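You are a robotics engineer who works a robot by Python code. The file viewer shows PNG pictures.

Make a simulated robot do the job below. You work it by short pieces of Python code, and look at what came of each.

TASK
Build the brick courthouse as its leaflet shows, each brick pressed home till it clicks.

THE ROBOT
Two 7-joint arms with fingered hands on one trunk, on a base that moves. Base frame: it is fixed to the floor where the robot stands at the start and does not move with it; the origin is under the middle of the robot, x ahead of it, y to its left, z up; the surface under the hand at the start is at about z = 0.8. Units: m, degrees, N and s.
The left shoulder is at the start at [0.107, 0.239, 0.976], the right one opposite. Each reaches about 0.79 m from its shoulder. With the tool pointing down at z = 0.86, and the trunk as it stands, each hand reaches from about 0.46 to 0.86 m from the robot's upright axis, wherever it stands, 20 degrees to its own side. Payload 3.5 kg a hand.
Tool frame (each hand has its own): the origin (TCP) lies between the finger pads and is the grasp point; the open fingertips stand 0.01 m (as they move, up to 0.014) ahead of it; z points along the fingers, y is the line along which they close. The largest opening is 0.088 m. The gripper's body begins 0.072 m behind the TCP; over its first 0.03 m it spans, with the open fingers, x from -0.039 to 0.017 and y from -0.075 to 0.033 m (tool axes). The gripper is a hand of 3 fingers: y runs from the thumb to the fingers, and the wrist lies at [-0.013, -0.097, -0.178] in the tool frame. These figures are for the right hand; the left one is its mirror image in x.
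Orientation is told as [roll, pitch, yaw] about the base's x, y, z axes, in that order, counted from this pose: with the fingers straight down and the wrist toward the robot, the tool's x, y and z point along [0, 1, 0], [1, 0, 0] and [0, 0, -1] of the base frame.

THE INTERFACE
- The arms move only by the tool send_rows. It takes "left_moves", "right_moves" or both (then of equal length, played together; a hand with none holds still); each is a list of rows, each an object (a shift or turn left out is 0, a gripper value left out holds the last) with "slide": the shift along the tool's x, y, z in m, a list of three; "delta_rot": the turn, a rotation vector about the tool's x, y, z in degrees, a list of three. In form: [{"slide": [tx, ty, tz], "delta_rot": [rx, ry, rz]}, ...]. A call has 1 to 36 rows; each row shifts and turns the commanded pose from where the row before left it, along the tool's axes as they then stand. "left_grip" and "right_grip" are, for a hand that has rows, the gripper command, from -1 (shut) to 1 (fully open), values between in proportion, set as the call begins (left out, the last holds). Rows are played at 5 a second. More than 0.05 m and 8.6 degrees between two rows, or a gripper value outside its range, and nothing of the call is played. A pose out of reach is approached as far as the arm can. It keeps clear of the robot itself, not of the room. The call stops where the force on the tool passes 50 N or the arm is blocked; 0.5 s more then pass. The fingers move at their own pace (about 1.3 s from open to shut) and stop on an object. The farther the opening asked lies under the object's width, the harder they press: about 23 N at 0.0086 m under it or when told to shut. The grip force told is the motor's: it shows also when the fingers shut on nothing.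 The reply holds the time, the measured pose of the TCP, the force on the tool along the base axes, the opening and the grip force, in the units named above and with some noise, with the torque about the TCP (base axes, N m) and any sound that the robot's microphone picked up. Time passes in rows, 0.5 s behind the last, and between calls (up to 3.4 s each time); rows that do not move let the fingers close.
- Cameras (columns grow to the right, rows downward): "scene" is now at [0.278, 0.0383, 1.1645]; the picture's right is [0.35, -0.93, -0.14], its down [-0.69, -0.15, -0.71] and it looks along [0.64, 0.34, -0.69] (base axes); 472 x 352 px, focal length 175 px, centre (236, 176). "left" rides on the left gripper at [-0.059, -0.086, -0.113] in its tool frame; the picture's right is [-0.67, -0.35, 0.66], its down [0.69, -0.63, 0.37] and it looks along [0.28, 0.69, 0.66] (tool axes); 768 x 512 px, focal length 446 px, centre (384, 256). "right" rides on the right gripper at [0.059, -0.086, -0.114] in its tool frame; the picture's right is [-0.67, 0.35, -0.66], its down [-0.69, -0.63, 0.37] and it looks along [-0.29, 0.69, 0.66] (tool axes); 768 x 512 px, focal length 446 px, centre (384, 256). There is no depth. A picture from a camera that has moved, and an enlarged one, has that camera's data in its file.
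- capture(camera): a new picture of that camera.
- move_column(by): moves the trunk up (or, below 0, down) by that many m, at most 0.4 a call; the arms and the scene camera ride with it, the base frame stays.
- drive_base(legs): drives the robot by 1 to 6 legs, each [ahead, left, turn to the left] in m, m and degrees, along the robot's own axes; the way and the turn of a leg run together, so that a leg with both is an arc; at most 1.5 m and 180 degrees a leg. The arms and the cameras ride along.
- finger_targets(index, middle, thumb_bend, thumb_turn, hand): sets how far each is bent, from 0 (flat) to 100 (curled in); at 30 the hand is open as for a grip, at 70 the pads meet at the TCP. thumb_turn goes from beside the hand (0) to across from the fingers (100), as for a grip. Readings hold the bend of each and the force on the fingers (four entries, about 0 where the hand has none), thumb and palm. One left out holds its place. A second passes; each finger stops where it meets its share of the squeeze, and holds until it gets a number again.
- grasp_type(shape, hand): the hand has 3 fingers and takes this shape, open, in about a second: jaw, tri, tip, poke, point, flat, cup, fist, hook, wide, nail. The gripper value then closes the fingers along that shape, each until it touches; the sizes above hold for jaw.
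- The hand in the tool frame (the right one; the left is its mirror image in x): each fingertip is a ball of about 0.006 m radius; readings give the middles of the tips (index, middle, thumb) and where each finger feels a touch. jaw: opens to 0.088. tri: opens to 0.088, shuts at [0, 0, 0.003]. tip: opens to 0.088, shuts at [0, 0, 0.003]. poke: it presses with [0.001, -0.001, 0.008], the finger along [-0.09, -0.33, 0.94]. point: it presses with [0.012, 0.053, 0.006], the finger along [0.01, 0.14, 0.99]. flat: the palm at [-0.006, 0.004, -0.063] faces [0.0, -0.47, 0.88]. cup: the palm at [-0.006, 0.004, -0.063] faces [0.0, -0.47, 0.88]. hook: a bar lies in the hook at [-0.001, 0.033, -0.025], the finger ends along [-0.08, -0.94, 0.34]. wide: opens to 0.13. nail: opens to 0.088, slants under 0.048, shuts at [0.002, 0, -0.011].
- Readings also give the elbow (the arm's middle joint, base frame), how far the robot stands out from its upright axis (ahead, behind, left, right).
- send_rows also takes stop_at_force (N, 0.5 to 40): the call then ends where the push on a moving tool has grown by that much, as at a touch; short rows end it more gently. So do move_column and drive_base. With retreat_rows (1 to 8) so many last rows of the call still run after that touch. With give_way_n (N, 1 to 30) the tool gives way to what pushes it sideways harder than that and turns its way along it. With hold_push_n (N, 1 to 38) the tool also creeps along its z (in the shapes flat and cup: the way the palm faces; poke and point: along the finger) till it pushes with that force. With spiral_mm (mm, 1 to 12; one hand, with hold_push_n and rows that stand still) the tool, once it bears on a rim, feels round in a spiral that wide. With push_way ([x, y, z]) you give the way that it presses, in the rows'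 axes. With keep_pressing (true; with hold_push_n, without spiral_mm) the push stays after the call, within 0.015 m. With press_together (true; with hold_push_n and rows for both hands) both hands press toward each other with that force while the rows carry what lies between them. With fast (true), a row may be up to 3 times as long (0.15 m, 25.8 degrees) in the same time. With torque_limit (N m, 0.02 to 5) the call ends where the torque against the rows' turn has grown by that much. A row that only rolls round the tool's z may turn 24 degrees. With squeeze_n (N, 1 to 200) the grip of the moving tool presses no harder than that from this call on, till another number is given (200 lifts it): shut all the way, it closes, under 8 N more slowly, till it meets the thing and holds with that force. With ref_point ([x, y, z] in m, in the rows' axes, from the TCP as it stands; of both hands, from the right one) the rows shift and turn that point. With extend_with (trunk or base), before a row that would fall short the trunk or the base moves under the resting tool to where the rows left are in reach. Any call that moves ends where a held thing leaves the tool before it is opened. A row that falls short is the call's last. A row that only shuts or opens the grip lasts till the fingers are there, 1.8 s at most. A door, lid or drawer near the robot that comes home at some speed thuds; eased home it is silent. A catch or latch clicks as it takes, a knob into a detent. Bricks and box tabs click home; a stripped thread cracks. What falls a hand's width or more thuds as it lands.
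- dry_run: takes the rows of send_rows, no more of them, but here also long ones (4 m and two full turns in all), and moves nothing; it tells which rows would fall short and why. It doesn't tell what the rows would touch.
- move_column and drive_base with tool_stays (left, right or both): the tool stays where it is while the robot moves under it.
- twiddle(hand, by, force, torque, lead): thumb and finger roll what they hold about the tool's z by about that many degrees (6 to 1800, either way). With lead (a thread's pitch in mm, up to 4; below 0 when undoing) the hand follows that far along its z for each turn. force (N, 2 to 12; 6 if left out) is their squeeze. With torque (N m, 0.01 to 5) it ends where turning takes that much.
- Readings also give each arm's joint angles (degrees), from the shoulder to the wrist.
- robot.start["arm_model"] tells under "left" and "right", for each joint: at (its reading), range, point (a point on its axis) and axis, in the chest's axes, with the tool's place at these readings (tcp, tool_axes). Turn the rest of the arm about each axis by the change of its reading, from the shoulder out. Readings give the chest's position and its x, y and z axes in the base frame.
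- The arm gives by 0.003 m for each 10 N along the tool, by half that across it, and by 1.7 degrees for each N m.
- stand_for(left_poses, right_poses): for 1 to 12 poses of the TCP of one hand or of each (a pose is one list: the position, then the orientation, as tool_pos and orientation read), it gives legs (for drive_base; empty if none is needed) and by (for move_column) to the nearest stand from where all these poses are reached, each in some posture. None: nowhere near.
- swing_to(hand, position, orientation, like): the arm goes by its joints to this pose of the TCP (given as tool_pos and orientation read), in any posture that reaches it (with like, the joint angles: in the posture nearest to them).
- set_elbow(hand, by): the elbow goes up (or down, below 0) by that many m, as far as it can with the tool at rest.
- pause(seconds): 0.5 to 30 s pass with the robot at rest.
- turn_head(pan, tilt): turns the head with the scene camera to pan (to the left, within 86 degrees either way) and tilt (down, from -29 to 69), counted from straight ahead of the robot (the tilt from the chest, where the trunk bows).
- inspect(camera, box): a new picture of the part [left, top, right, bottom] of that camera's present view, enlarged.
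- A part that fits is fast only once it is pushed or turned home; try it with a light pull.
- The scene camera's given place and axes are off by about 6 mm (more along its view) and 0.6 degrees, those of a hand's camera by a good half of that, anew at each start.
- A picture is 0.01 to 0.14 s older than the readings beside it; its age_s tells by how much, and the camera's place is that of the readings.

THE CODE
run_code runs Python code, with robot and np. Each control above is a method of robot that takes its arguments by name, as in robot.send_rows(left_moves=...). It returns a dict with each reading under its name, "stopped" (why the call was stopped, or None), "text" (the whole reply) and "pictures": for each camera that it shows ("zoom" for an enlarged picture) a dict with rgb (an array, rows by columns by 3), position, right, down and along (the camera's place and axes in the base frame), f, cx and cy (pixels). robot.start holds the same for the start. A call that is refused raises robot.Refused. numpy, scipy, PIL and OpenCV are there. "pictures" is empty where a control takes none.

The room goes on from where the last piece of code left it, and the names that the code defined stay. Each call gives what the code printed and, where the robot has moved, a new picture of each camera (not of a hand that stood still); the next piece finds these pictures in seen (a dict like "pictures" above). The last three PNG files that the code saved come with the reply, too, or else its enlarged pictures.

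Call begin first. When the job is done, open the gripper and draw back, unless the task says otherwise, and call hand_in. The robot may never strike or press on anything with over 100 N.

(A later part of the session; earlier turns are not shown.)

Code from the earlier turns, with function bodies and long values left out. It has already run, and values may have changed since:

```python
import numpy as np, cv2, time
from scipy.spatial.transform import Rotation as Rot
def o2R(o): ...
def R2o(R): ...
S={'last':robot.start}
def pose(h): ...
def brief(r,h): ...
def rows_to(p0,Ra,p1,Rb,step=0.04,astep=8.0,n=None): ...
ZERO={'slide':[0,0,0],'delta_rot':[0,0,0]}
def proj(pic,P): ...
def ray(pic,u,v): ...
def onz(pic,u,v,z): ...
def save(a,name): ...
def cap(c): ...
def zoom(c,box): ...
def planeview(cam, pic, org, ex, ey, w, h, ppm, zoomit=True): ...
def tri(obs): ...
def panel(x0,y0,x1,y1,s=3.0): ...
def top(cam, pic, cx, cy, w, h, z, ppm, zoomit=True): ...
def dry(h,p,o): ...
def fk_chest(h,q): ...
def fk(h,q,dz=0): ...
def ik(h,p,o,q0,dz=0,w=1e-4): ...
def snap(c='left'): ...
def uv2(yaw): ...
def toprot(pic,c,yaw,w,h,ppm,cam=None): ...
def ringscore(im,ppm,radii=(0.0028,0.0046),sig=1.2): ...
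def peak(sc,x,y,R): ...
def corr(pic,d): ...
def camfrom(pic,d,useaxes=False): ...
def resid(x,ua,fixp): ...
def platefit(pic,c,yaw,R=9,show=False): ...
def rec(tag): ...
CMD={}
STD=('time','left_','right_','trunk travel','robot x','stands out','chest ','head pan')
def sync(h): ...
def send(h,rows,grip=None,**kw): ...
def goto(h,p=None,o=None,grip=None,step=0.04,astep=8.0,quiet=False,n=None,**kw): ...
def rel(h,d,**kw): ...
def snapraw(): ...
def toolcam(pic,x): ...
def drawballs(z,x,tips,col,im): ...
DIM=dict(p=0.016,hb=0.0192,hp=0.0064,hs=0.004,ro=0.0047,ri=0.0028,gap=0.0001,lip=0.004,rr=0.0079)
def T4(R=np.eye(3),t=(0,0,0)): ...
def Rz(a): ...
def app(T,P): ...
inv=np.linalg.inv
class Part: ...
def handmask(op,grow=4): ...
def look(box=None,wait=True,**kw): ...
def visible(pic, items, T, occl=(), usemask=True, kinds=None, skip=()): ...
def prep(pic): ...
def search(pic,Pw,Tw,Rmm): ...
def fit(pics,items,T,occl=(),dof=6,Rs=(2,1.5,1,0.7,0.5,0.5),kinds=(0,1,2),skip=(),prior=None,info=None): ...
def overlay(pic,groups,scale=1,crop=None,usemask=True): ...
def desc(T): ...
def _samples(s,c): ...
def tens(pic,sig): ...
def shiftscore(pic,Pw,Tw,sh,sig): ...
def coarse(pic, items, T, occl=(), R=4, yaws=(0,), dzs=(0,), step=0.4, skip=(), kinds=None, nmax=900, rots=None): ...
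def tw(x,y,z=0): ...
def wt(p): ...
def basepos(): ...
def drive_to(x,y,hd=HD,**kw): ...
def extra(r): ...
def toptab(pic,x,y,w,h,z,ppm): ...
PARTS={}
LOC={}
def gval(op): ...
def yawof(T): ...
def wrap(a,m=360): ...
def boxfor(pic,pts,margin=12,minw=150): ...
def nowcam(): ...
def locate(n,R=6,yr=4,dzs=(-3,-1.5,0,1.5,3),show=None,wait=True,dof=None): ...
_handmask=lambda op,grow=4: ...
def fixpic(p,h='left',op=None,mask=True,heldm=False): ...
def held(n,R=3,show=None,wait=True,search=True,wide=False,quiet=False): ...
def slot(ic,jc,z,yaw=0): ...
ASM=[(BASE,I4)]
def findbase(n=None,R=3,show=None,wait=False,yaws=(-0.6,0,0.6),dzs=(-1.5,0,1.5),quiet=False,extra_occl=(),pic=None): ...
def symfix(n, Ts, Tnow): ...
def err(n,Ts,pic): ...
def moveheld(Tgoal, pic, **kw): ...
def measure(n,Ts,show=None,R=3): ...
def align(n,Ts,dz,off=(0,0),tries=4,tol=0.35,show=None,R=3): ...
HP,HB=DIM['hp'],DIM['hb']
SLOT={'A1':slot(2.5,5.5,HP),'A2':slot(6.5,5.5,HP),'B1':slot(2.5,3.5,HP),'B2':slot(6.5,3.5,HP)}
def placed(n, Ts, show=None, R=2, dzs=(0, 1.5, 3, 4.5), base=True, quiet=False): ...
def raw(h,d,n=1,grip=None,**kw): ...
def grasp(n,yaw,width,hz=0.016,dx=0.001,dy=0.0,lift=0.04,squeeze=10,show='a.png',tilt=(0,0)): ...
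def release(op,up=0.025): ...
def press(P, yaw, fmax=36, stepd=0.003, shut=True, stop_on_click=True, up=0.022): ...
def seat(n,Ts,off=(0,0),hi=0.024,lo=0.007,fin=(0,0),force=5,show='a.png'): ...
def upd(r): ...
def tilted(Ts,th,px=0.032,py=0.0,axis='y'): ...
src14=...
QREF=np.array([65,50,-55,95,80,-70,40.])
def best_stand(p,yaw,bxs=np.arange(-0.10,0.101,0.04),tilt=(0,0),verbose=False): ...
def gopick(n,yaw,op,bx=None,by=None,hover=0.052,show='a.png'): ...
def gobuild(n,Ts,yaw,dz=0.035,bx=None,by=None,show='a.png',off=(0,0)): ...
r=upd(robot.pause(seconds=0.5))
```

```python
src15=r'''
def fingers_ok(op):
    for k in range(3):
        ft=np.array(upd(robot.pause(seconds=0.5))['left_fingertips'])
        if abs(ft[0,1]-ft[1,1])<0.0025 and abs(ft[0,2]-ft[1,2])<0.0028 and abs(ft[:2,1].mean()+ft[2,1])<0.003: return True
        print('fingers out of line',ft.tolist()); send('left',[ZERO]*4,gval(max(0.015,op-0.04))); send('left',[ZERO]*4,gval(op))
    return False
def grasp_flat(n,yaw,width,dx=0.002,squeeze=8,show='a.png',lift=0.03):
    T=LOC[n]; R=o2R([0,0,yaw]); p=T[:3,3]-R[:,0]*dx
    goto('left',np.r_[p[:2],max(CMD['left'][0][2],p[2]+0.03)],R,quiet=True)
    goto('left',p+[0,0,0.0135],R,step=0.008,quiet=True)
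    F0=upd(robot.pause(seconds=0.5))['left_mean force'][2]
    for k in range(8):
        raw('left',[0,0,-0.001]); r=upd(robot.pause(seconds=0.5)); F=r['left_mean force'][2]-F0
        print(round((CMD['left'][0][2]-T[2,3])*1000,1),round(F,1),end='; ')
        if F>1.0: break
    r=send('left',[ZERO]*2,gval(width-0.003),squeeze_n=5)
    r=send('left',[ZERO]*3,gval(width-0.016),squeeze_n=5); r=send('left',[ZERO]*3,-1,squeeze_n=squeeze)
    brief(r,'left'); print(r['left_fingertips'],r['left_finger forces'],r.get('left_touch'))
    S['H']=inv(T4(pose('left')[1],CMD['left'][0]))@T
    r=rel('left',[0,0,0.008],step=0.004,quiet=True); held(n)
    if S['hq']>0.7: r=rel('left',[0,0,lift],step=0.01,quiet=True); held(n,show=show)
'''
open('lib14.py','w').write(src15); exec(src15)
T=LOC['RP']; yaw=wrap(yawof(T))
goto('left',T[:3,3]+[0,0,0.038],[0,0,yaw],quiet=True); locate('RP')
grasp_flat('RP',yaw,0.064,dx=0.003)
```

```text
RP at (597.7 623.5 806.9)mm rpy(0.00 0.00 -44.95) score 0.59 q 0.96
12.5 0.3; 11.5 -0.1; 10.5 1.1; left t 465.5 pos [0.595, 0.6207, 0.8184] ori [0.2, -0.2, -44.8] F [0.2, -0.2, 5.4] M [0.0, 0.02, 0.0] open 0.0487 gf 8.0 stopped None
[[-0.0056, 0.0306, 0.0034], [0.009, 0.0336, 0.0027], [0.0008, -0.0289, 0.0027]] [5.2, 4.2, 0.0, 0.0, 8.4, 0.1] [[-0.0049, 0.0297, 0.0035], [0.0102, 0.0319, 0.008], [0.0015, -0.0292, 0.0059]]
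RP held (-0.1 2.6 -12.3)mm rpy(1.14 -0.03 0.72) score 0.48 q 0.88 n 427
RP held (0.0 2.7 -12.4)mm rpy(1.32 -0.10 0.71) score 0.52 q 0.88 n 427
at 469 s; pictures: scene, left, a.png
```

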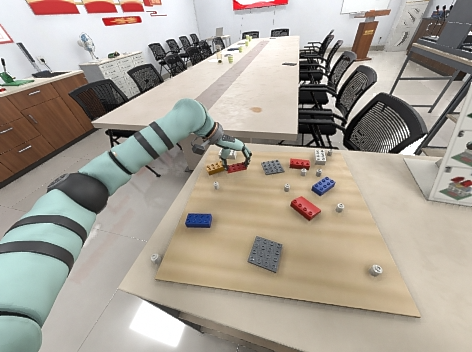

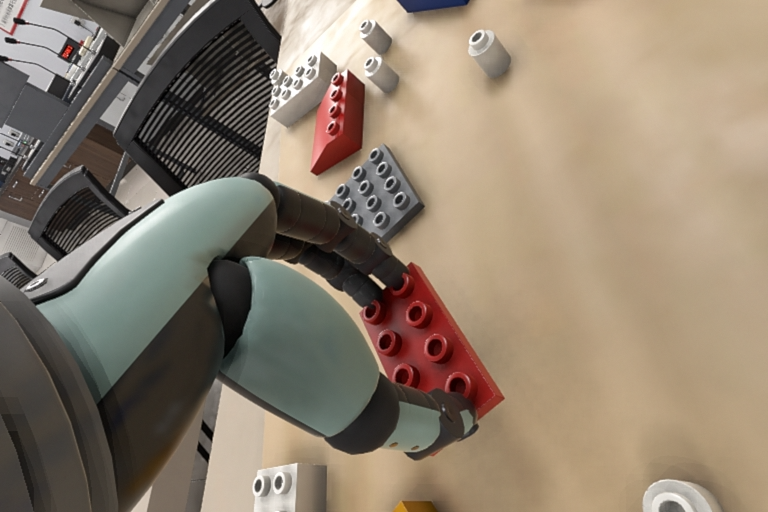

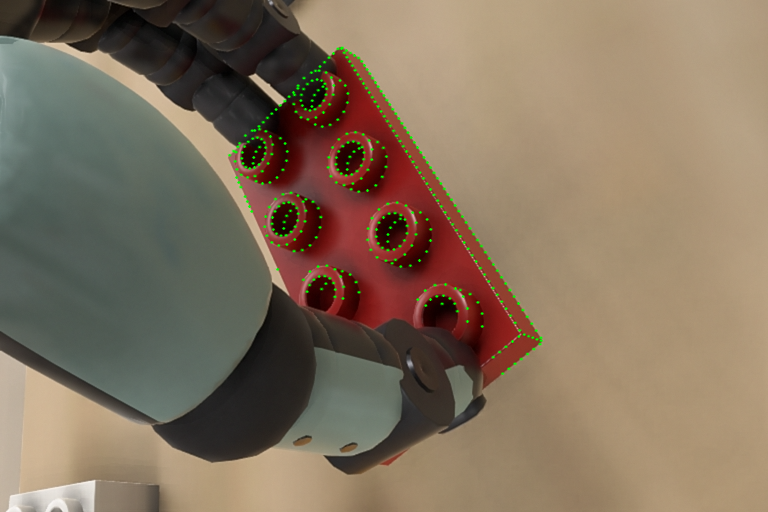

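```python
src14=src14.replace("goto('left',np.r_[CMD['left'][0][:2],0.96],step=0.025,quiet=True)","zc=S.get('zc',0.96); goto('left',np.r_[CMD['left'][0][:2],zc],step=0.025,quiet=True)").replace("b[1]+0.15,0.96),[0,0,yaw],step=0.03","b[1]+0.15,zc),[0,0,yaw],step=0.03").replace("max(0.96,p[2])],R","max(zc,p[2])],R")
open('lib13.py','w').write(src14); exec(src14)
S['zc']=0.895
gobuild('RP',SLOT['RP'],-67.6,off=(0,-0.003),dz=0.035)
```

```text
[(38, np.float64(-0.02), np.float64(-0.43), array([ 82.,  37., -45.,  90., 112., -89.,   2.])), (37, np.float64(0.02), np.float64(-0.35), array([ 88.,  30., -52.,  92., 105., -83.,  12.])), (37, np.float64(-0.02), np.float64(-0.51), array([ 76.,  48., -40.,  95., 119., -91.,  -4.]))]
base at [ 0.043  0.243 18.5  ] None []
base at [-0.02  -0.423 18.8  ] None []
left t 478.8 pos [0.6415, -0.2406, 0.8535] ori [0.1, -0.2, -67.6] F [0.2, 0.0, -0.1] M [0.02, 0.01, 0.01] open 0.0476 gf 8.6 stopped None
[89.8, 40.7, -52.5, 89.8, 116.7, -82.5, 1.0] [0.4012, 0.0316, 0.9739]
RP held (-0.4 2.3 -12.0)mm rpy(1.20 0.18 0.57) score 0.48 q 0.86 n 430
base (676.8 -227.4 800.8)mm rpy(-0.10 -0.05 -66.79) score 0.73 q 0.87 n 936
(array([-1.3692, -3.0127, 35.7614]), array([ 1.2082,  0.063 , -0.17  ]))
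at 479 s; pictures: scene, right, left, a.png
```

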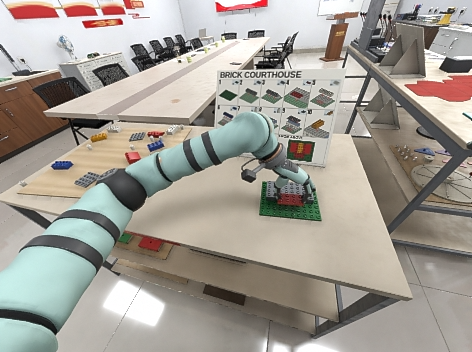

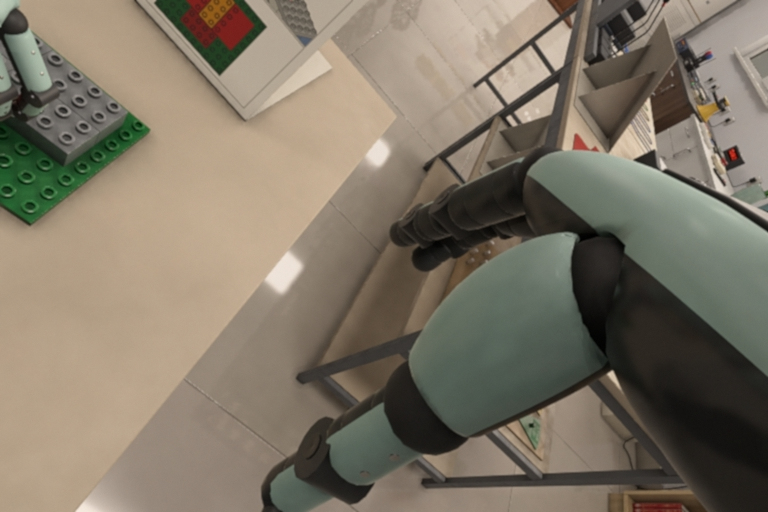

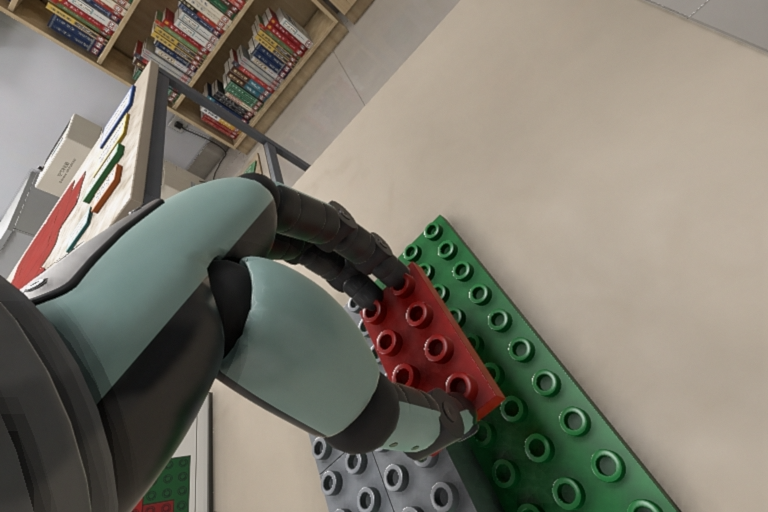

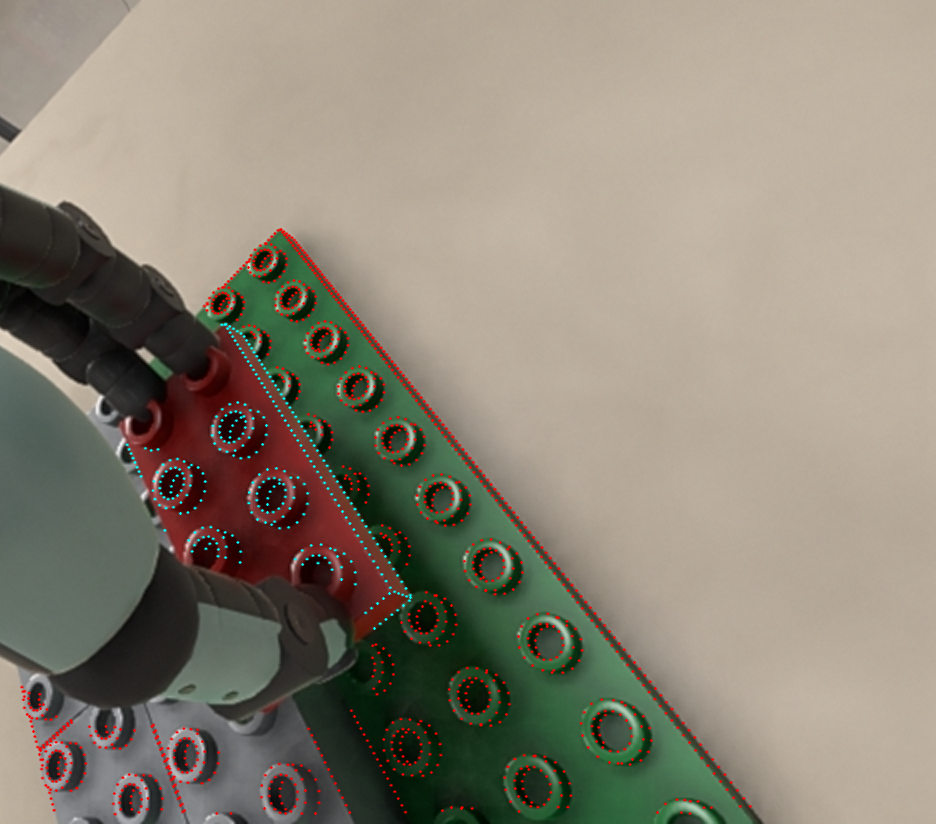

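```python
res=seat('RP',SLOT['RP'],off=(0,-0.0025),fin=(0,-0.0002),force=3)
```

```text
err mm [-1.4  -3.   35.85] deg [ 1.19  0.06 -0.17] q 0.87 0.87 F [-0.46, -0.23, 0.05] H (-0.4 2.3 -12.0)mm rpy(1.17 0.17 0.56)
  err mm [ 0.26 -2.58 24.04] deg [ 0.03 -0.28 -0.17] q 0.87 0.88 F [0.38, 0.45, -0.15] H (-0.3 2.4 -12.2)mm rpy(1.05 -0.02 0.56)
  err mm [ 0.29 -2.66 24.14] deg [ 0.   -0.27 -0.18] q 0.86 0.88 F [0.22, 0.03, -0.07] H (-0.3 2.4 -12.2)mm rpy(1.02 -0.01 0.55)
  err mm [-0.23 -1.99  7.73] deg [0.16 0.28 0.39] q 0.87 0.88 F [0.14, 0.15, -0.16] H (-0.3 2.4 -12.2)mm rpy(1.32 -0.03 0.66)
  err mm [-0.26 -2.05  7.04] deg [0.15 0.23 0.38] q 0.86 0.88 F [-0.26, -0.24, 0.15] H (-0.3 2.4 -12.2)mm rpy(1.29 -0.07 0.64)
  err mm [-0.34 -0.23  7.43] deg [ 0.12 -0.23 -0.14] q 0.86 0.87 F [0.05, 0.17, -0.03] H (-0.3 2.4 -12.2)mm rpy(1.25 -0.07 0.63)
   >> ["stopped in row 7 (left hand): the force on the tool changed by as much as was asked; the commanded pose now lies on the row's line, as far along as the tool got"]
  err mm [0.26 0.17 3.21] deg [ 0.03 -0.36 -0.01] q 0.86 0.88 F [-0.21, 0.07, -0.74] H (-0.2 2.5 -12.4)mm rpy(1.17 -0.20 0.69)
at 486 s; pictures: scene, left, a.png
```

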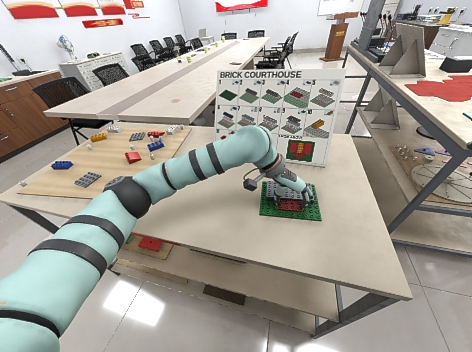

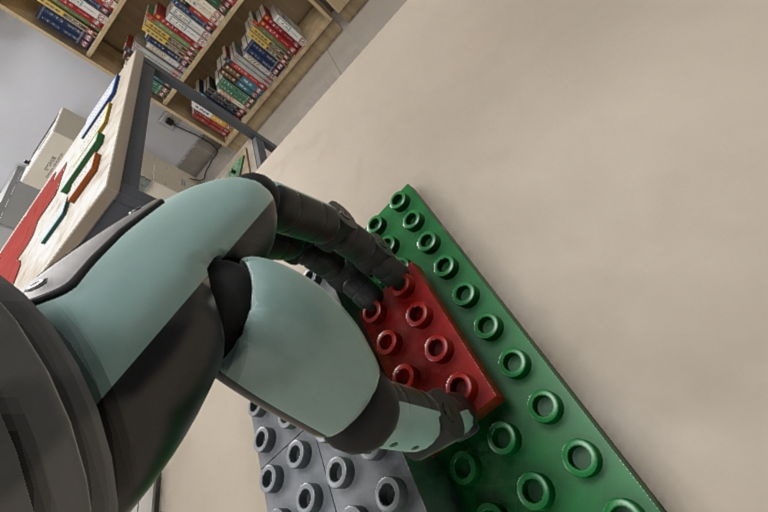

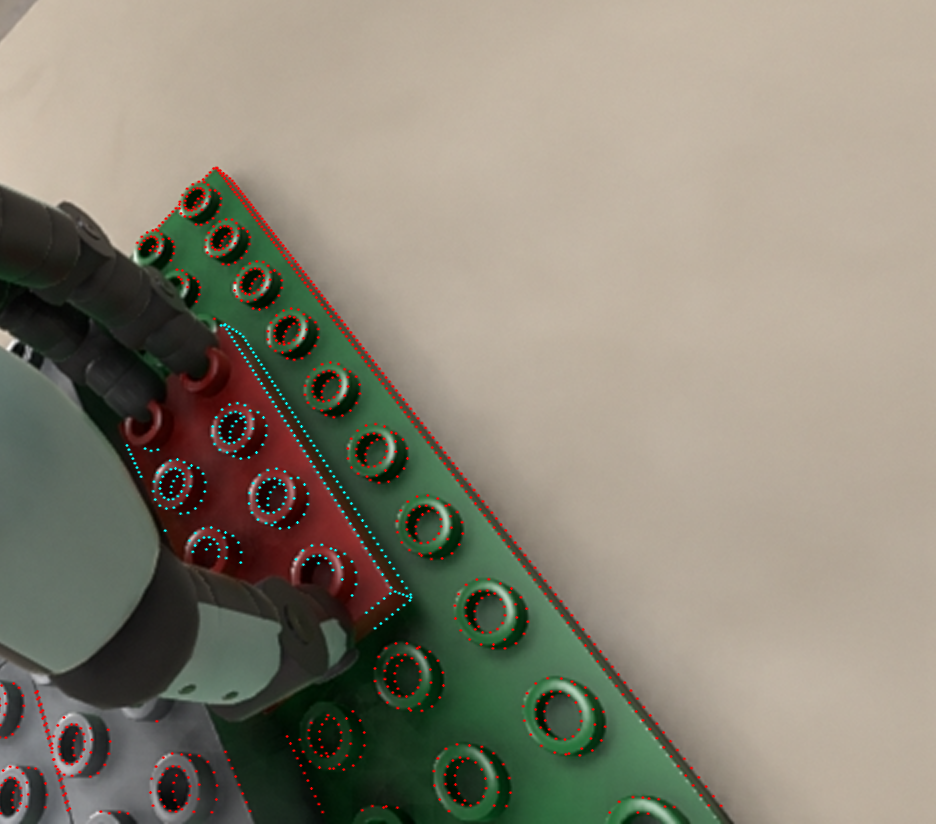

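```python
release(0.072,up=0.03)
e,a,q=placed('RP',SLOT['RP'],R=3)
if np.abs(e[:2]).max()<0.7 and e[2]<3.8:
    c=press(app(S['TB'],SLOT['RP'][:3,3]+[0,0.001,HP+0.0033+DIM['hs']]),-67,fmax=32,up=0.03)
    e,a,q=placed('RP',SLOT['RP'],R=3,show='a.png')
```

```text
left t 487.9 pos [0.6449, -0.2421, 0.8221] ori [-1.2, -0.2, -67.7] F [-0.3, -0.2, 0.6] M [-0.01, 0.02, 0.0] open 0.0725 gf 0.1 stopped None
RP placed err mm [0.27 0.15 3.14] deg [ 0.05 -0.44 -0.06] q 0.95 n 506 base q 0.85
   HEARD 501.4 click
press [(1, np.float64(10.0), 0, ''), (3, np.float64(9.0), 1, ''), (9, np.float64(9.1), 2, ''), (16, np.float64(8.9), 1, ''), (18, np.float64(6.5), 4, ''), (19, np.float64(3.6), 2, ''), (24, np.float64(3.3), 1, ''), (29, np.float64(2.5), 1, ''), (32, np.float64(2.5), 4, 'click')] None
RP placed err mm [ 0.21  0.13 -0.32] deg [-0.12 -0.26 -0.02] q 0.89 n 438 base q 0.89
at 506 s; pictures: scene, left, a.png
```

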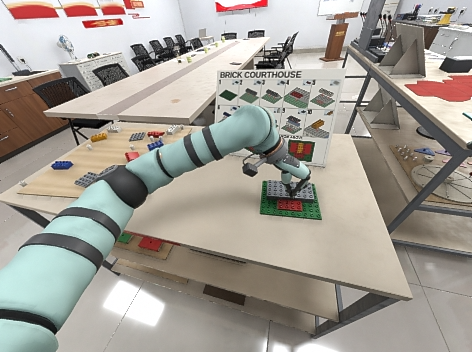

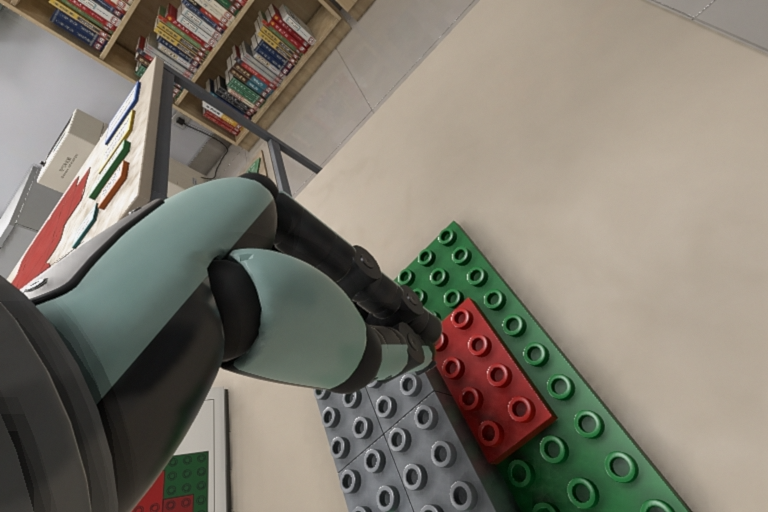

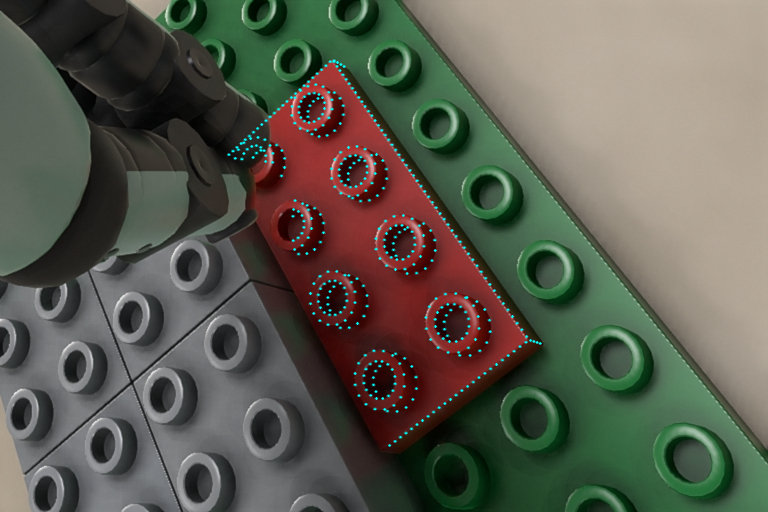

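```python
ASM.append((PARTS['RP'],SLOT['RP'])); S['zc']=0.95
print(best_stand(LOC['W2'][:3,3]+[0,0,0.02],18.1,verbose=True))
print(best_stand(LOC['W1'][:3,3]+[0,0,0.02],21.4,verbose=True))
print(best_stand(LOC['Rf'][:3,3]+[0,0,0.02],10,verbose=True))
pic,q=gopick('W2',wrap(yawof(LOC['W2'])),0.076,show='b.png')
```

```text
[(22, np.float64(0.1), np.float64(-0.1), array([ 91.,  34., -33.,  38.,  66., -76.,  37.])), (19, np.float64(0.1), np.float64(-0.02), array([ 96.,  27., -41.,  35.,  66., -75.,  45.])), (-13, np.float64(0.1), np.float64(0.06), array([106.,  14., -54.,  14.,  73., -66.,  43.]))]
(np.float64(0.1), np.float64(-0.09987931481101822))
[(30, np.float64(0.1), np.float64(0.23), array([ 87.,  44., -45.,  58.,  74., -81.,  55.])), (30, np.float64(0.1), np.float64(0.31), array([ 91.,  36., -49.,  56.,  71., -83.,  64.])), (27, np.float64(0.1), np.float64(0.39), array([ 97.,  26., -52.,  48.,  69., -83.,  68.]))]
(np.float64(0.1), np.float64(0.22989122039793114))
[]
None
[(22, np.float64(0.1), np.float64(-0.1), array([ 91.,  34., -33.,  37.,  66., -76.,  37.])), (19, np.float64(0.1), np.float64(-0.02), array([ 96.,  27., -41.,  35.,  66., -75.,  45.])), (-13, np.float64(0.1), np.float64(0.06), array([106.,  14., -53.,  14.,  72., -66.,  43.]))]
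base at [ 0.046 -0.104 18.   ] None []
base at [ 0.101 -0.101 17.7  ] None []
left t 521.5 pos [0.8083, 0.4107, 0.8601] ori [0.0, -0.1, 18.2] F [-0.1, 0.9, 0.0] M [0.02, 0.01, 0.0] open 0.0779 gf 0.0 stopped None
[99.1, 46.0, -63.3, 47.0, 88.8, -71.6, 45.5] [0.4236, 0.3807, 1.0193]
W2 at (808.2 410.6 807.7)mm rpy(0.00 0.00 18.19) score 0.55 q 0.92
at 522 s; pictures: scene, right, left, b.png
```

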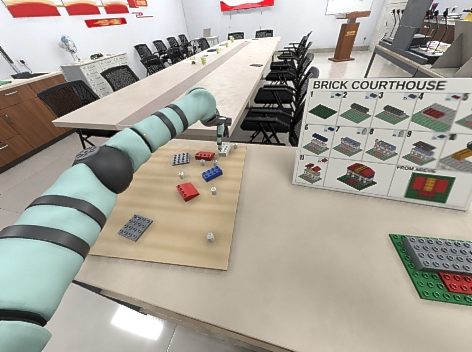

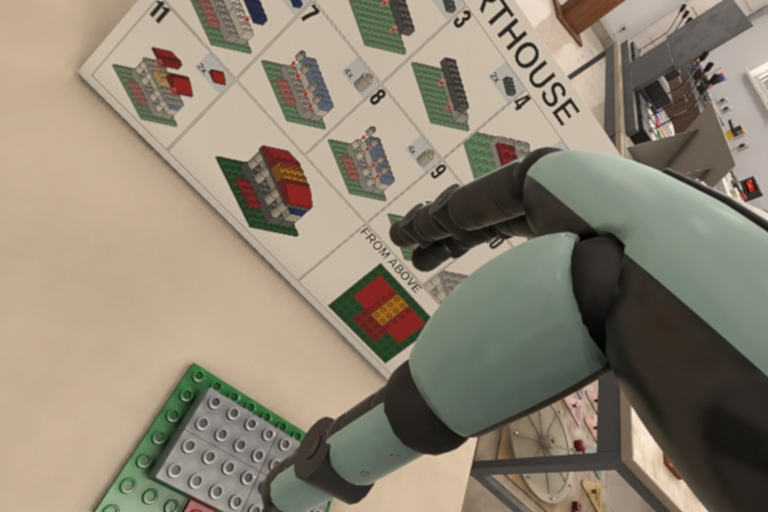

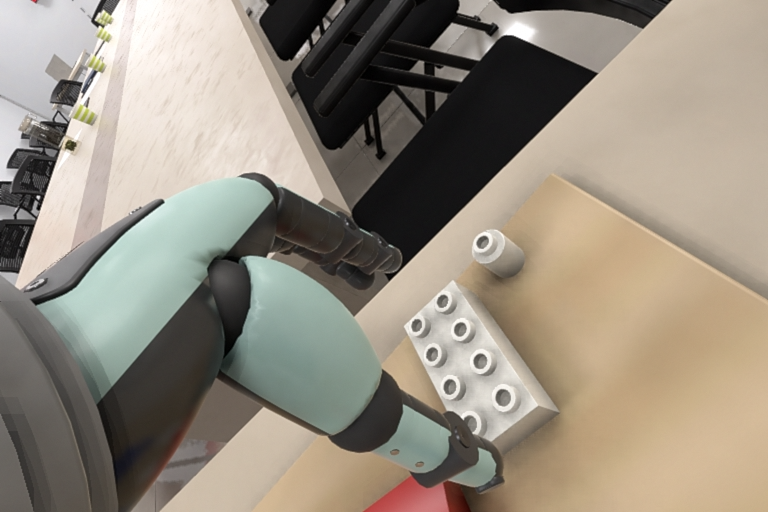

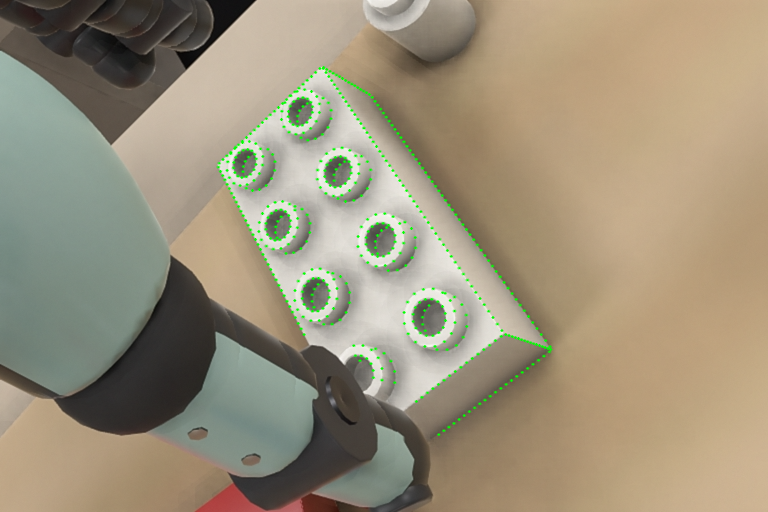

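```python
ok=fingers_ok(0.074); print(ok,S['last']['left_fingertips'])
if ok: grasp('W2',wrap(yawof(LOC['W2'])),0.064,hz=0.015,dx=0.002,squeeze=9,show='a.png')
```

```text
True [[-0.004, 0.0414, 0.0048], [0.0085, 0.0434, 0.0029], [0.0006, -0.043, 0.0036]]
left t 528.9 pos [0.8103, 0.4082, 0.8238] ori [0.0, 0.0, 18.2] F [0.2, -0.3, 0.1] M [0.01, -0.01, -0.03] open 0.0593 gf 8.7 stopped None
[[-0.005, 0.0346, 0.0042], [0.0091, 0.0362, 0.003], [-0.0004, -0.0362, 0.0039]] [5.2, 3.6, 0.1, 0.0, 8.7, 0.0]
W2 held (-1.0 2.4 -15.2)mm rpy(-1.26 0.21 0.17) score 0.48 q 0.88 n 413
at 531 s; pictures: scene, left, a.png
```

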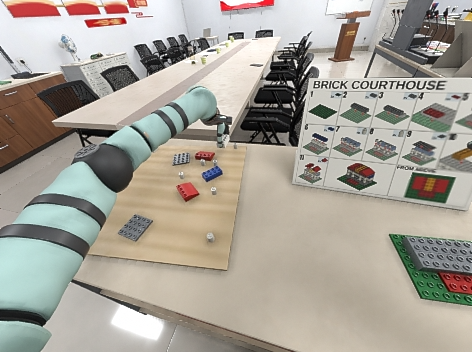

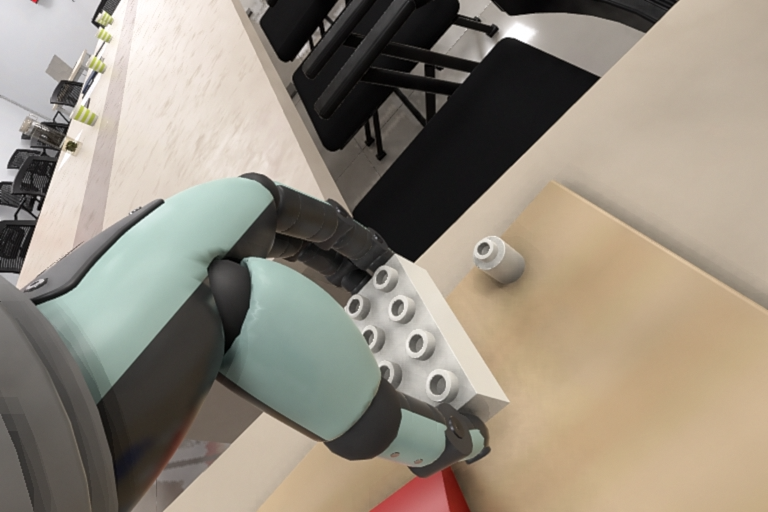

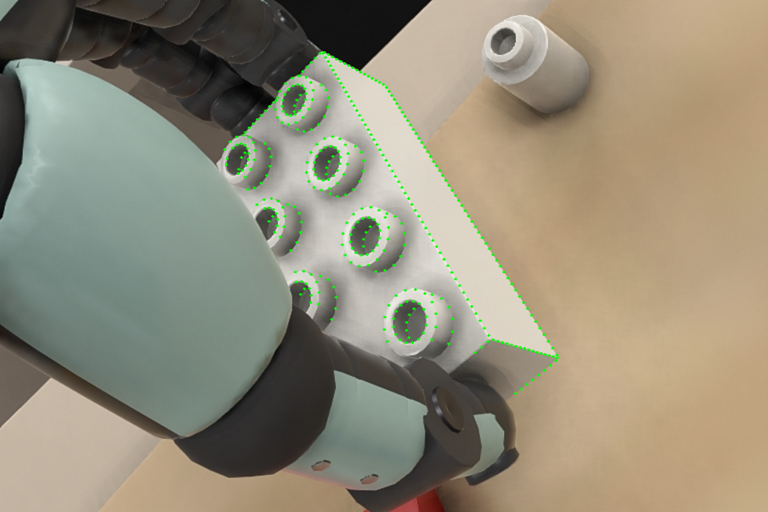

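```python
gobuild('W2',SLOT['W1'],-67,dz=0.03,show=None)
if S['bq']>0.6: res=seat('W2',SLOT['W1'],force=4)
```

```text
[(38, np.float64(0.02), np.float64(-0.47), array([ 79.,  46., -38.,  88., 121., -96.,  -4.])), (37, np.float64(0.06), np.float64(-0.31), array([ 89.,  28., -49.,  86., 107., -87.,   9.])), (37, np.float64(0.06), np.float64(-0.39), array([ 84.,  41., -46.,  95., 113., -88.,   6.]))]
base at [ 0.044 -0.101 17.9  ] None []
base at [ 0.018 -0.472 17.5  ] None []
left t 542.8 pos [0.697, -0.1858, 0.8714] ori [0.2, -0.1, -67.2] F [0.1, 1.0, 1.0] M [0.0, 0.01, 0.02] open 0.0581 gf 8.6 stopped None
[87.0, 51.4, -47.7, 87.6, 126.6, -88.3, -7.7] [0.4228, 0.0358, 0.981]
W2 held (-0.9 3.4 -14.8)mm rpy(0.52 0.31 -0.66) score 0.46 q 0.89 n 398
base (679.2 -229.0 798.4)mm rpy(0.07 -0.06 -66.75) score 0.71 q 0.86 n 2655
(array([-0.5791,  2.7968, 31.6102]), array([ 0.7805,  0.2801, -1.1252]))
  err mm [-0.61  2.67 31.67] deg [ 0.79  0.17 -0.99] q 0.91 0.86 F [0.03, -0.31, 0.12] H (-0.9 3.3 -14.8)mm rpy(0.53 0.19 -0.53)
  err mm [-0.15 -0.86  6.01] deg [-0.3  -0.02  1.38] q 0.96 0.86 F [0.3, 0.17, 0.21] H (-0.9 2.6 -14.9)mm rpy(0.40 0.04 0.56)
  err mm [-0.14  0.36  7.57] deg [0.12 0.17 0.15] q 0.95 0.87 F [-0.26, -0.36, -0.11] H (-0.9 2.6 -14.9)mm rpy(0.37 0.05 0.54)
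  err mm [0.83 0.16 6.37] deg [-1.03 -0.25 -0.63] q 0.93 0.86 F [-0.12, -0.16, 0.09] H (-0.7 2.6 -15.1)mm rpy(-0.34 -0.01 0.14)
  err mm [-0.43 -0.77  6.81] deg [-0.19 -0.09  0.23] q 0.92 0.86 F [0.12, -0.19, -0.17] H (-0.6 2.4 -15.1)mm rpy(-0.45 -0.04 0.50)
not aligned
at 548 s; pictures: scene, right, left, 864_zoom.png, 868_zoom.png, 872_zoom.png
```

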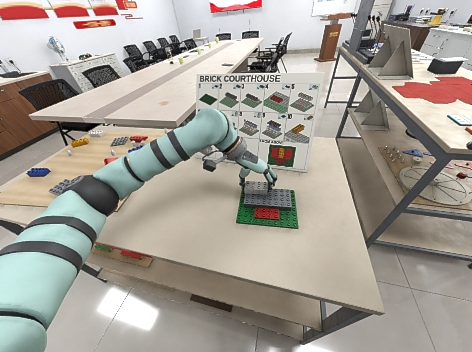

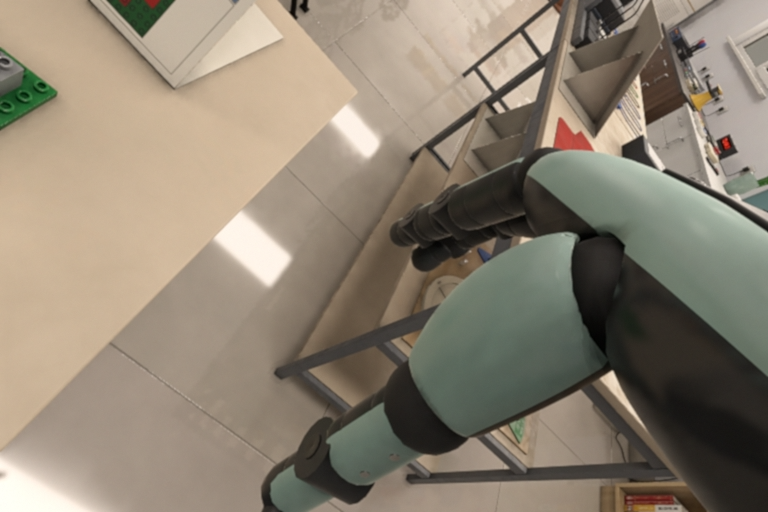

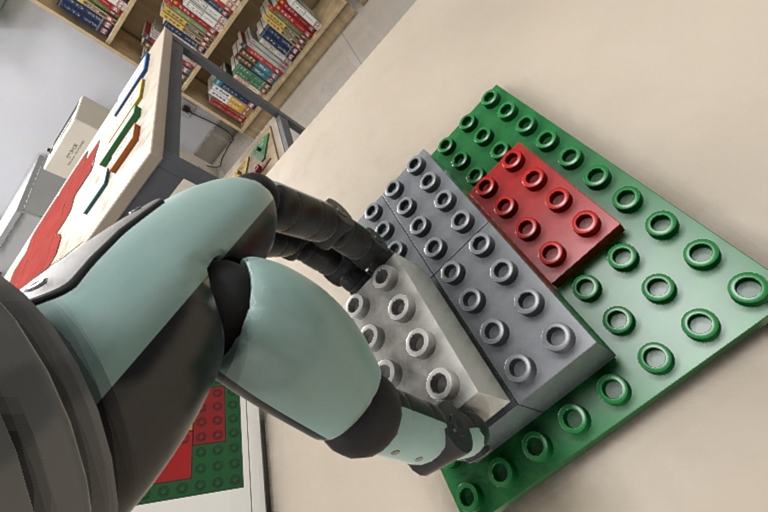

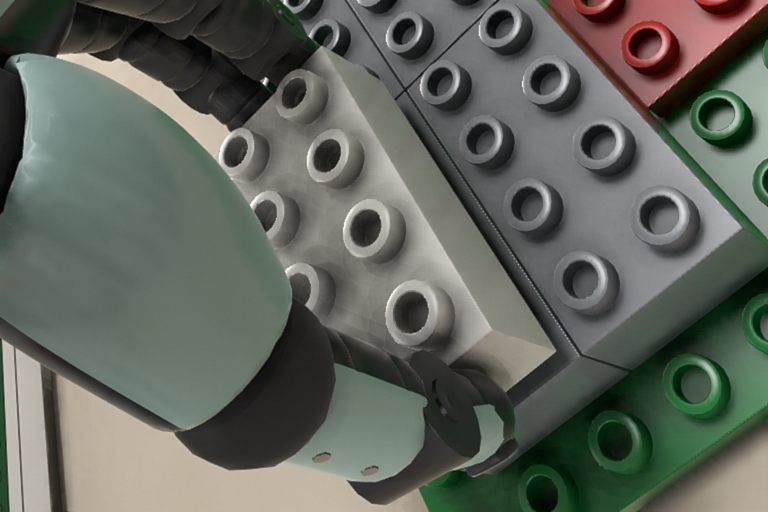

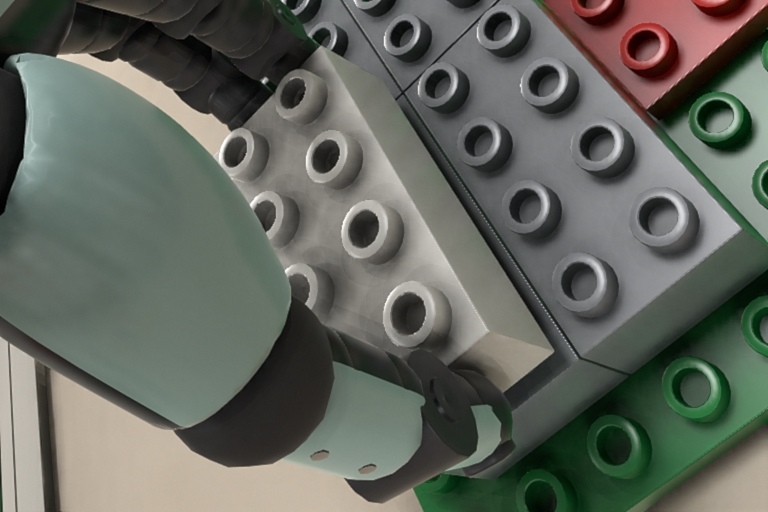

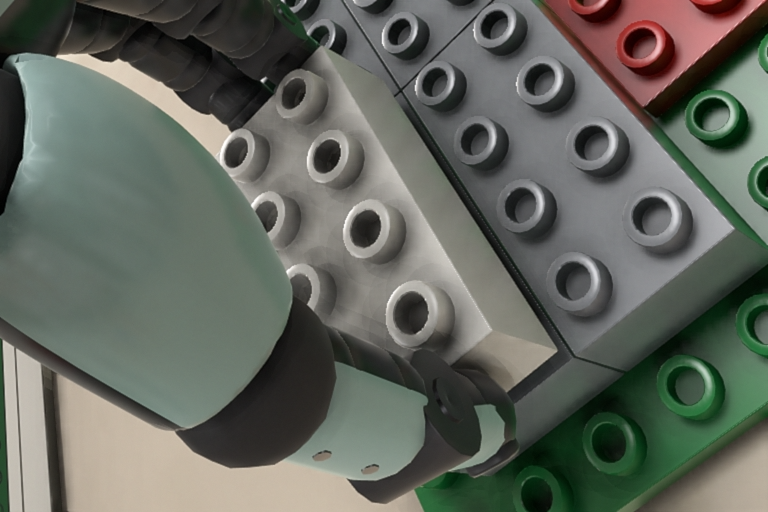

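```python
src16=r'''
def align(n,Ts,dz,off=(0,0),tries=4,tol=0.45,show=None,R=3,atol=0.8):
    for k in range(tries):
        pic,e,a,Tg=measure(n,Ts,show,R); R=3
        d=e-[off[0]*1000,off[1]*1000,dz*1000]
        if PARTS[n].kind=='round': a=a*[1,1,0]
        if np.abs(d[:2]).max()<tol and abs(d[2])<1.2 and np.abs(a).max()<atol: return True
        if S['hq']<0.6 or S['bq']<0.45: print('poor fit'); return False
        if k<tries-1:
            g=np.where(np.abs(d)>1.5,1.0,0.6); ga=np.where(np.abs(a)>1.5,1.0,np.where(np.abs(a)>0.4,0.6,0))
            Tn=inv(S['TB'])@pic['Tt']@S['H']
            Tgo=T4(Rot.from_rotvec(np.radians(-a*ga)).as_matrix()@Tn[:3,:3],Tn[:3,3]-d*g/1000)
            r=moveheld(S['TB']@Tgo,pic,step=0.015)
    return False
def seat(n,Ts,off=(0,0),hi=0.024,lo=0.007,fin=(0,0),force=4,show='a.png',atol=0.8):
    if any(off):
        align(n,Ts,hi,off=off,tol=0.9,tries=3,atol=1.5)
        if not align(n,Ts,lo,off=off,tol=0.9,tries=3,atol=1.2) and (S['hq']<0.6 or S['bq']<0.45): return None
    ok=align(n,Ts,lo,off=fin,tries=6,atol=atol)
    if not ok: print('not aligned'); return None
    r=rel('left',[0,0,-lo-0.002],step=0.001,stop_at_force=force,quiet=True)
    pic,e,a,Tg=measure(n,Ts,show=show); return e,a
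def finish(n,Ts,op,yaw,poff=(0,0.002),fmax=33,up=0.025):
    release(op,up=up)
    e,a,q=placed(n,Ts,R=3)
    if np.abs(e[:2]).max()<0.7 and e[2]<3.8 and q>0.7:
        c=press(app(S['TB'],Ts[:3,3]+[poff[0],poff[1],PARTS[n].h+0.0033+DIM['hs']]),yaw,fmax=fmax)
        e,a,q=placed(n,Ts,R=3,show='a.png'); return c
    save(cap('left')['rgb'],'a.png')
_ex0=extra
def extra(r): return [l for l in r['text'].split('\n') if not l.startswith(STD) and 'joints allow a turn' not in l and not l.startswith('heard') and 'changed by as much as was asked' not in l]
'''
open('lib15.py','w').write(src16); exec(src16)
res=seat('W2',SLOT['W1'])
if res is not None and np.abs(res[0][:2]).max()<0.6 and res[0][2]<3.8: c=finish('W2',SLOT['W1'],0.074,-67)
```

```text
err mm [-0.39 -0.68  7.02] deg [-0.31  0.29  0.07] q 0.93 0.85 F [0.5, 0.21, -0.18] H (-0.6 2.5 -14.9)mm rpy(-0.56 0.34 0.34)
  err mm [ 0.25 -0.6   7.42] deg [-0.35  0.28  0.05] q 0.93 0.86 F [-0.04, -0.21, 0.11] H (-0.6 2.5 -14.9)mm rpy(-0.60 0.33 0.33)
  err mm [ 0.16 -0.6   7.14] deg [-0.35  0.29  0.06] q 0.93 0.87 F [0.02, 0.14, -0.33] H (-0.6 2.5 -14.9)mm rpy(-0.59 0.34 0.33)
  err mm [-0.66  0.93  7.08] deg [-0.08  0.2  -0.95] q 0.93 0.87 F [0.18, 0.17, -0.16] H (-0.7 3.1 -14.9)mm rpy(-0.35 0.24 -0.67)
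  err mm [0.21 0.06 6.36] deg [ 0.23  0.14 -0.06] q 0.94 0.87 F [-0.18, 0.27, 0.1] H (-0.6 2.9 -15.0)mm rpy(-0.46 0.09 -0.28)
  err mm [0.25 0.01 3.26] deg [ 0.93  0.04 -0.03] q 0.93 0.87 F [-0.4, 0.83, 1.68] H (-0.7 2.7 -14.8)mm rpy(0.22 -0.00 0.01)
left t 556.7 pos [0.6949, -0.1889, 0.8426] ori [0.7, 0.1, -66.4] F [1.0, -0.1, -0.7] M [0.01, 0.02, 0.03] open 0.0738 gf 0.0 stopped None
W2 placed err mm [ 0.16 -0.    3.33] deg [0.95 0.06 0.  ] q 0.91 n 537 base q 0.85
   HEARD 573.1 click
press [(0, np.float64(9.8), 1, ''), (5, np.float64(8.7), 2, ''), (11, np.float64(8.4), 1, ''), (16, np.float64(8.2), 2, ''), (17, np.float64(6.6), 2, ''), (20, np.float64(6.4), 1, ''), (29, np.float64(6.0), 3, ''), (34, np.float64(6.1), 5, 'click')] None
W2 placed err mm [ 0.04 -0.03  0.23] deg [0.72 0.05 0.01] q 0.86 n 487 base q 0.84
at 578 s; pictures: scene, left, a.png
```

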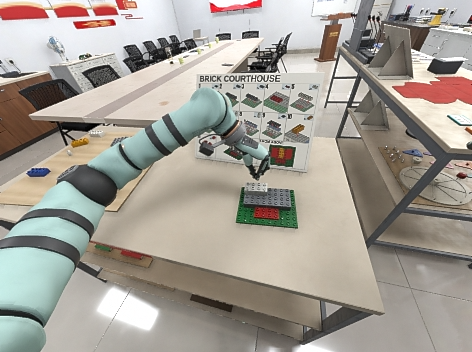

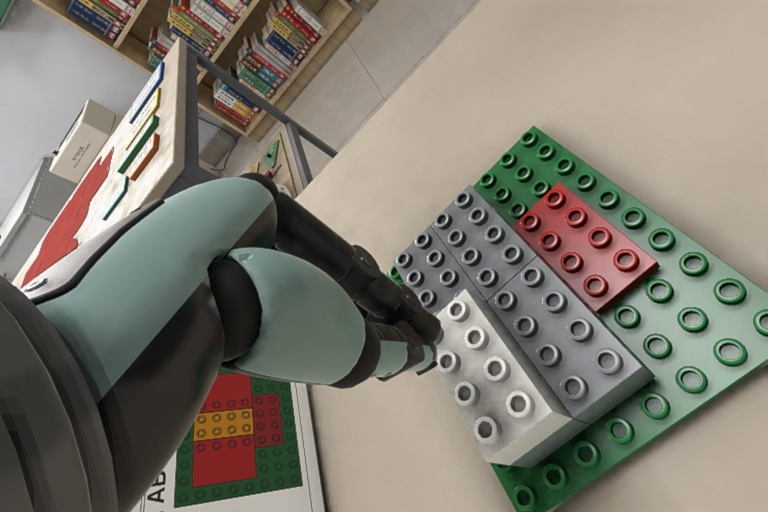

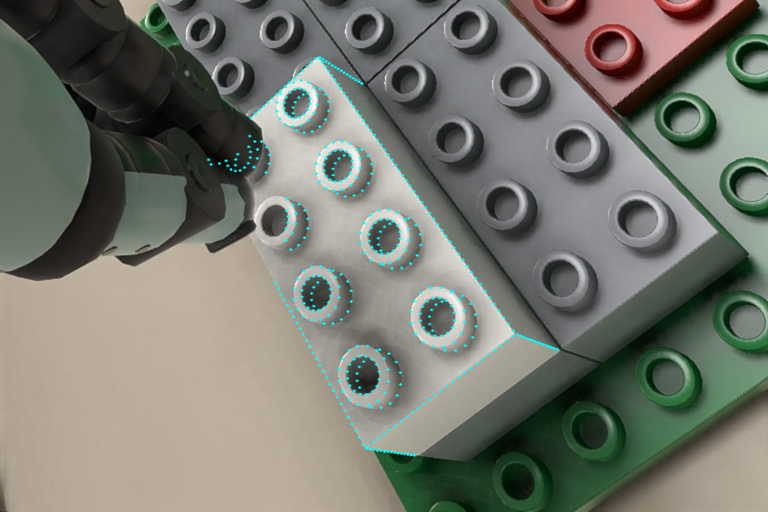

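```python
c=press(app(S['TB'],SLOT['W1'][:3,3]+[0,0.0055,HB+0.0003+DIM['hs']]),-67,fmax=24)
e,a,q=placed('W2',SLOT['W1'],R=3)
ASM.append((PARTS['W2'],SLOT['W1']))
pic,q=gopick('W1',wrap(yawof(LOC['W1'])+90),0.048,show='b.png')
if q>0.75 and fingers_ok(0.048): grasp('W1',wrap(yawof(LOC['W1'])+90),0.032,hz=0.016,squeeze=10,show='a.png')
```

```text
press [(0, np.float64(11.0), 0, ''), (4, np.float64(10.5), 1, ''), (12, np.float64(10.7), 2, ''), (16, np.float64(10.6), 3, ''), (23, np.float64(9.3), 4, ''), (29, np.float64(9.1), 5, '')] None
W2 placed err mm [ 0.01 -0.08  0.15] deg [ 0.16 -0.01 -0.02] q 0.86 n 492 base q 0.84
[(31, np.float64(0.1), np.float64(0.23), array([ 86.,  46., -46.,  61.,  75., -81.,  56.])), (30, np.float64(0.1), np.float64(0.31), array([ 91.,  39., -50.,  59.,  72., -84.,  65.])), (28, np.float64(0.1), np.float64(0.39), array([ 96.,  28., -53.,  51.,  69., -85.,  70.]))]
base at [ 0.048  0.227 17.4  ] None []
base at [ 0.101  0.231 17.2  ] None []
left t 607.6 pos [0.6747, 0.7151, 0.8633] ori [0.0, 0.2, 21.2] F [-0.1, -1.0, -0.2] M [-0.01, 0.01, 0.04] open 0.0472 gf 0.0 stopped None
[96.4, 54.0, -63.8, 63.4, 86.9, -76.1, 59.5] [0.2916, 0.7263, 1.0217]
W1 at (676.1 713.8 807.9)mm rpy(0.00 0.00 -68.76) score 0.53 q 0.92
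left t 614.7 pos [0.6778, 0.7129, 0.8245] ori [0.0, 0.1, 21.2] F [0.8, -0.1, -0.5] M [0.01, -0.01, 0.0] open 0.028 gf 10.3 stopped None
[[-0.0051, 0.0191, 0.003], [0.0096, 0.0187, 0.0026], [-0.0009, -0.0217, 0.0021]] [5.9, 3.3, 0.1, 0.1, 9.0, 0.0]
W1 held (-1.5 2.6 -16.7)mm rpy(-0.78 -0.01 -88.91) score 0.42 q 0.87 n 377
at 616 s; pictures: scene, right, left, b.png, a.png
```

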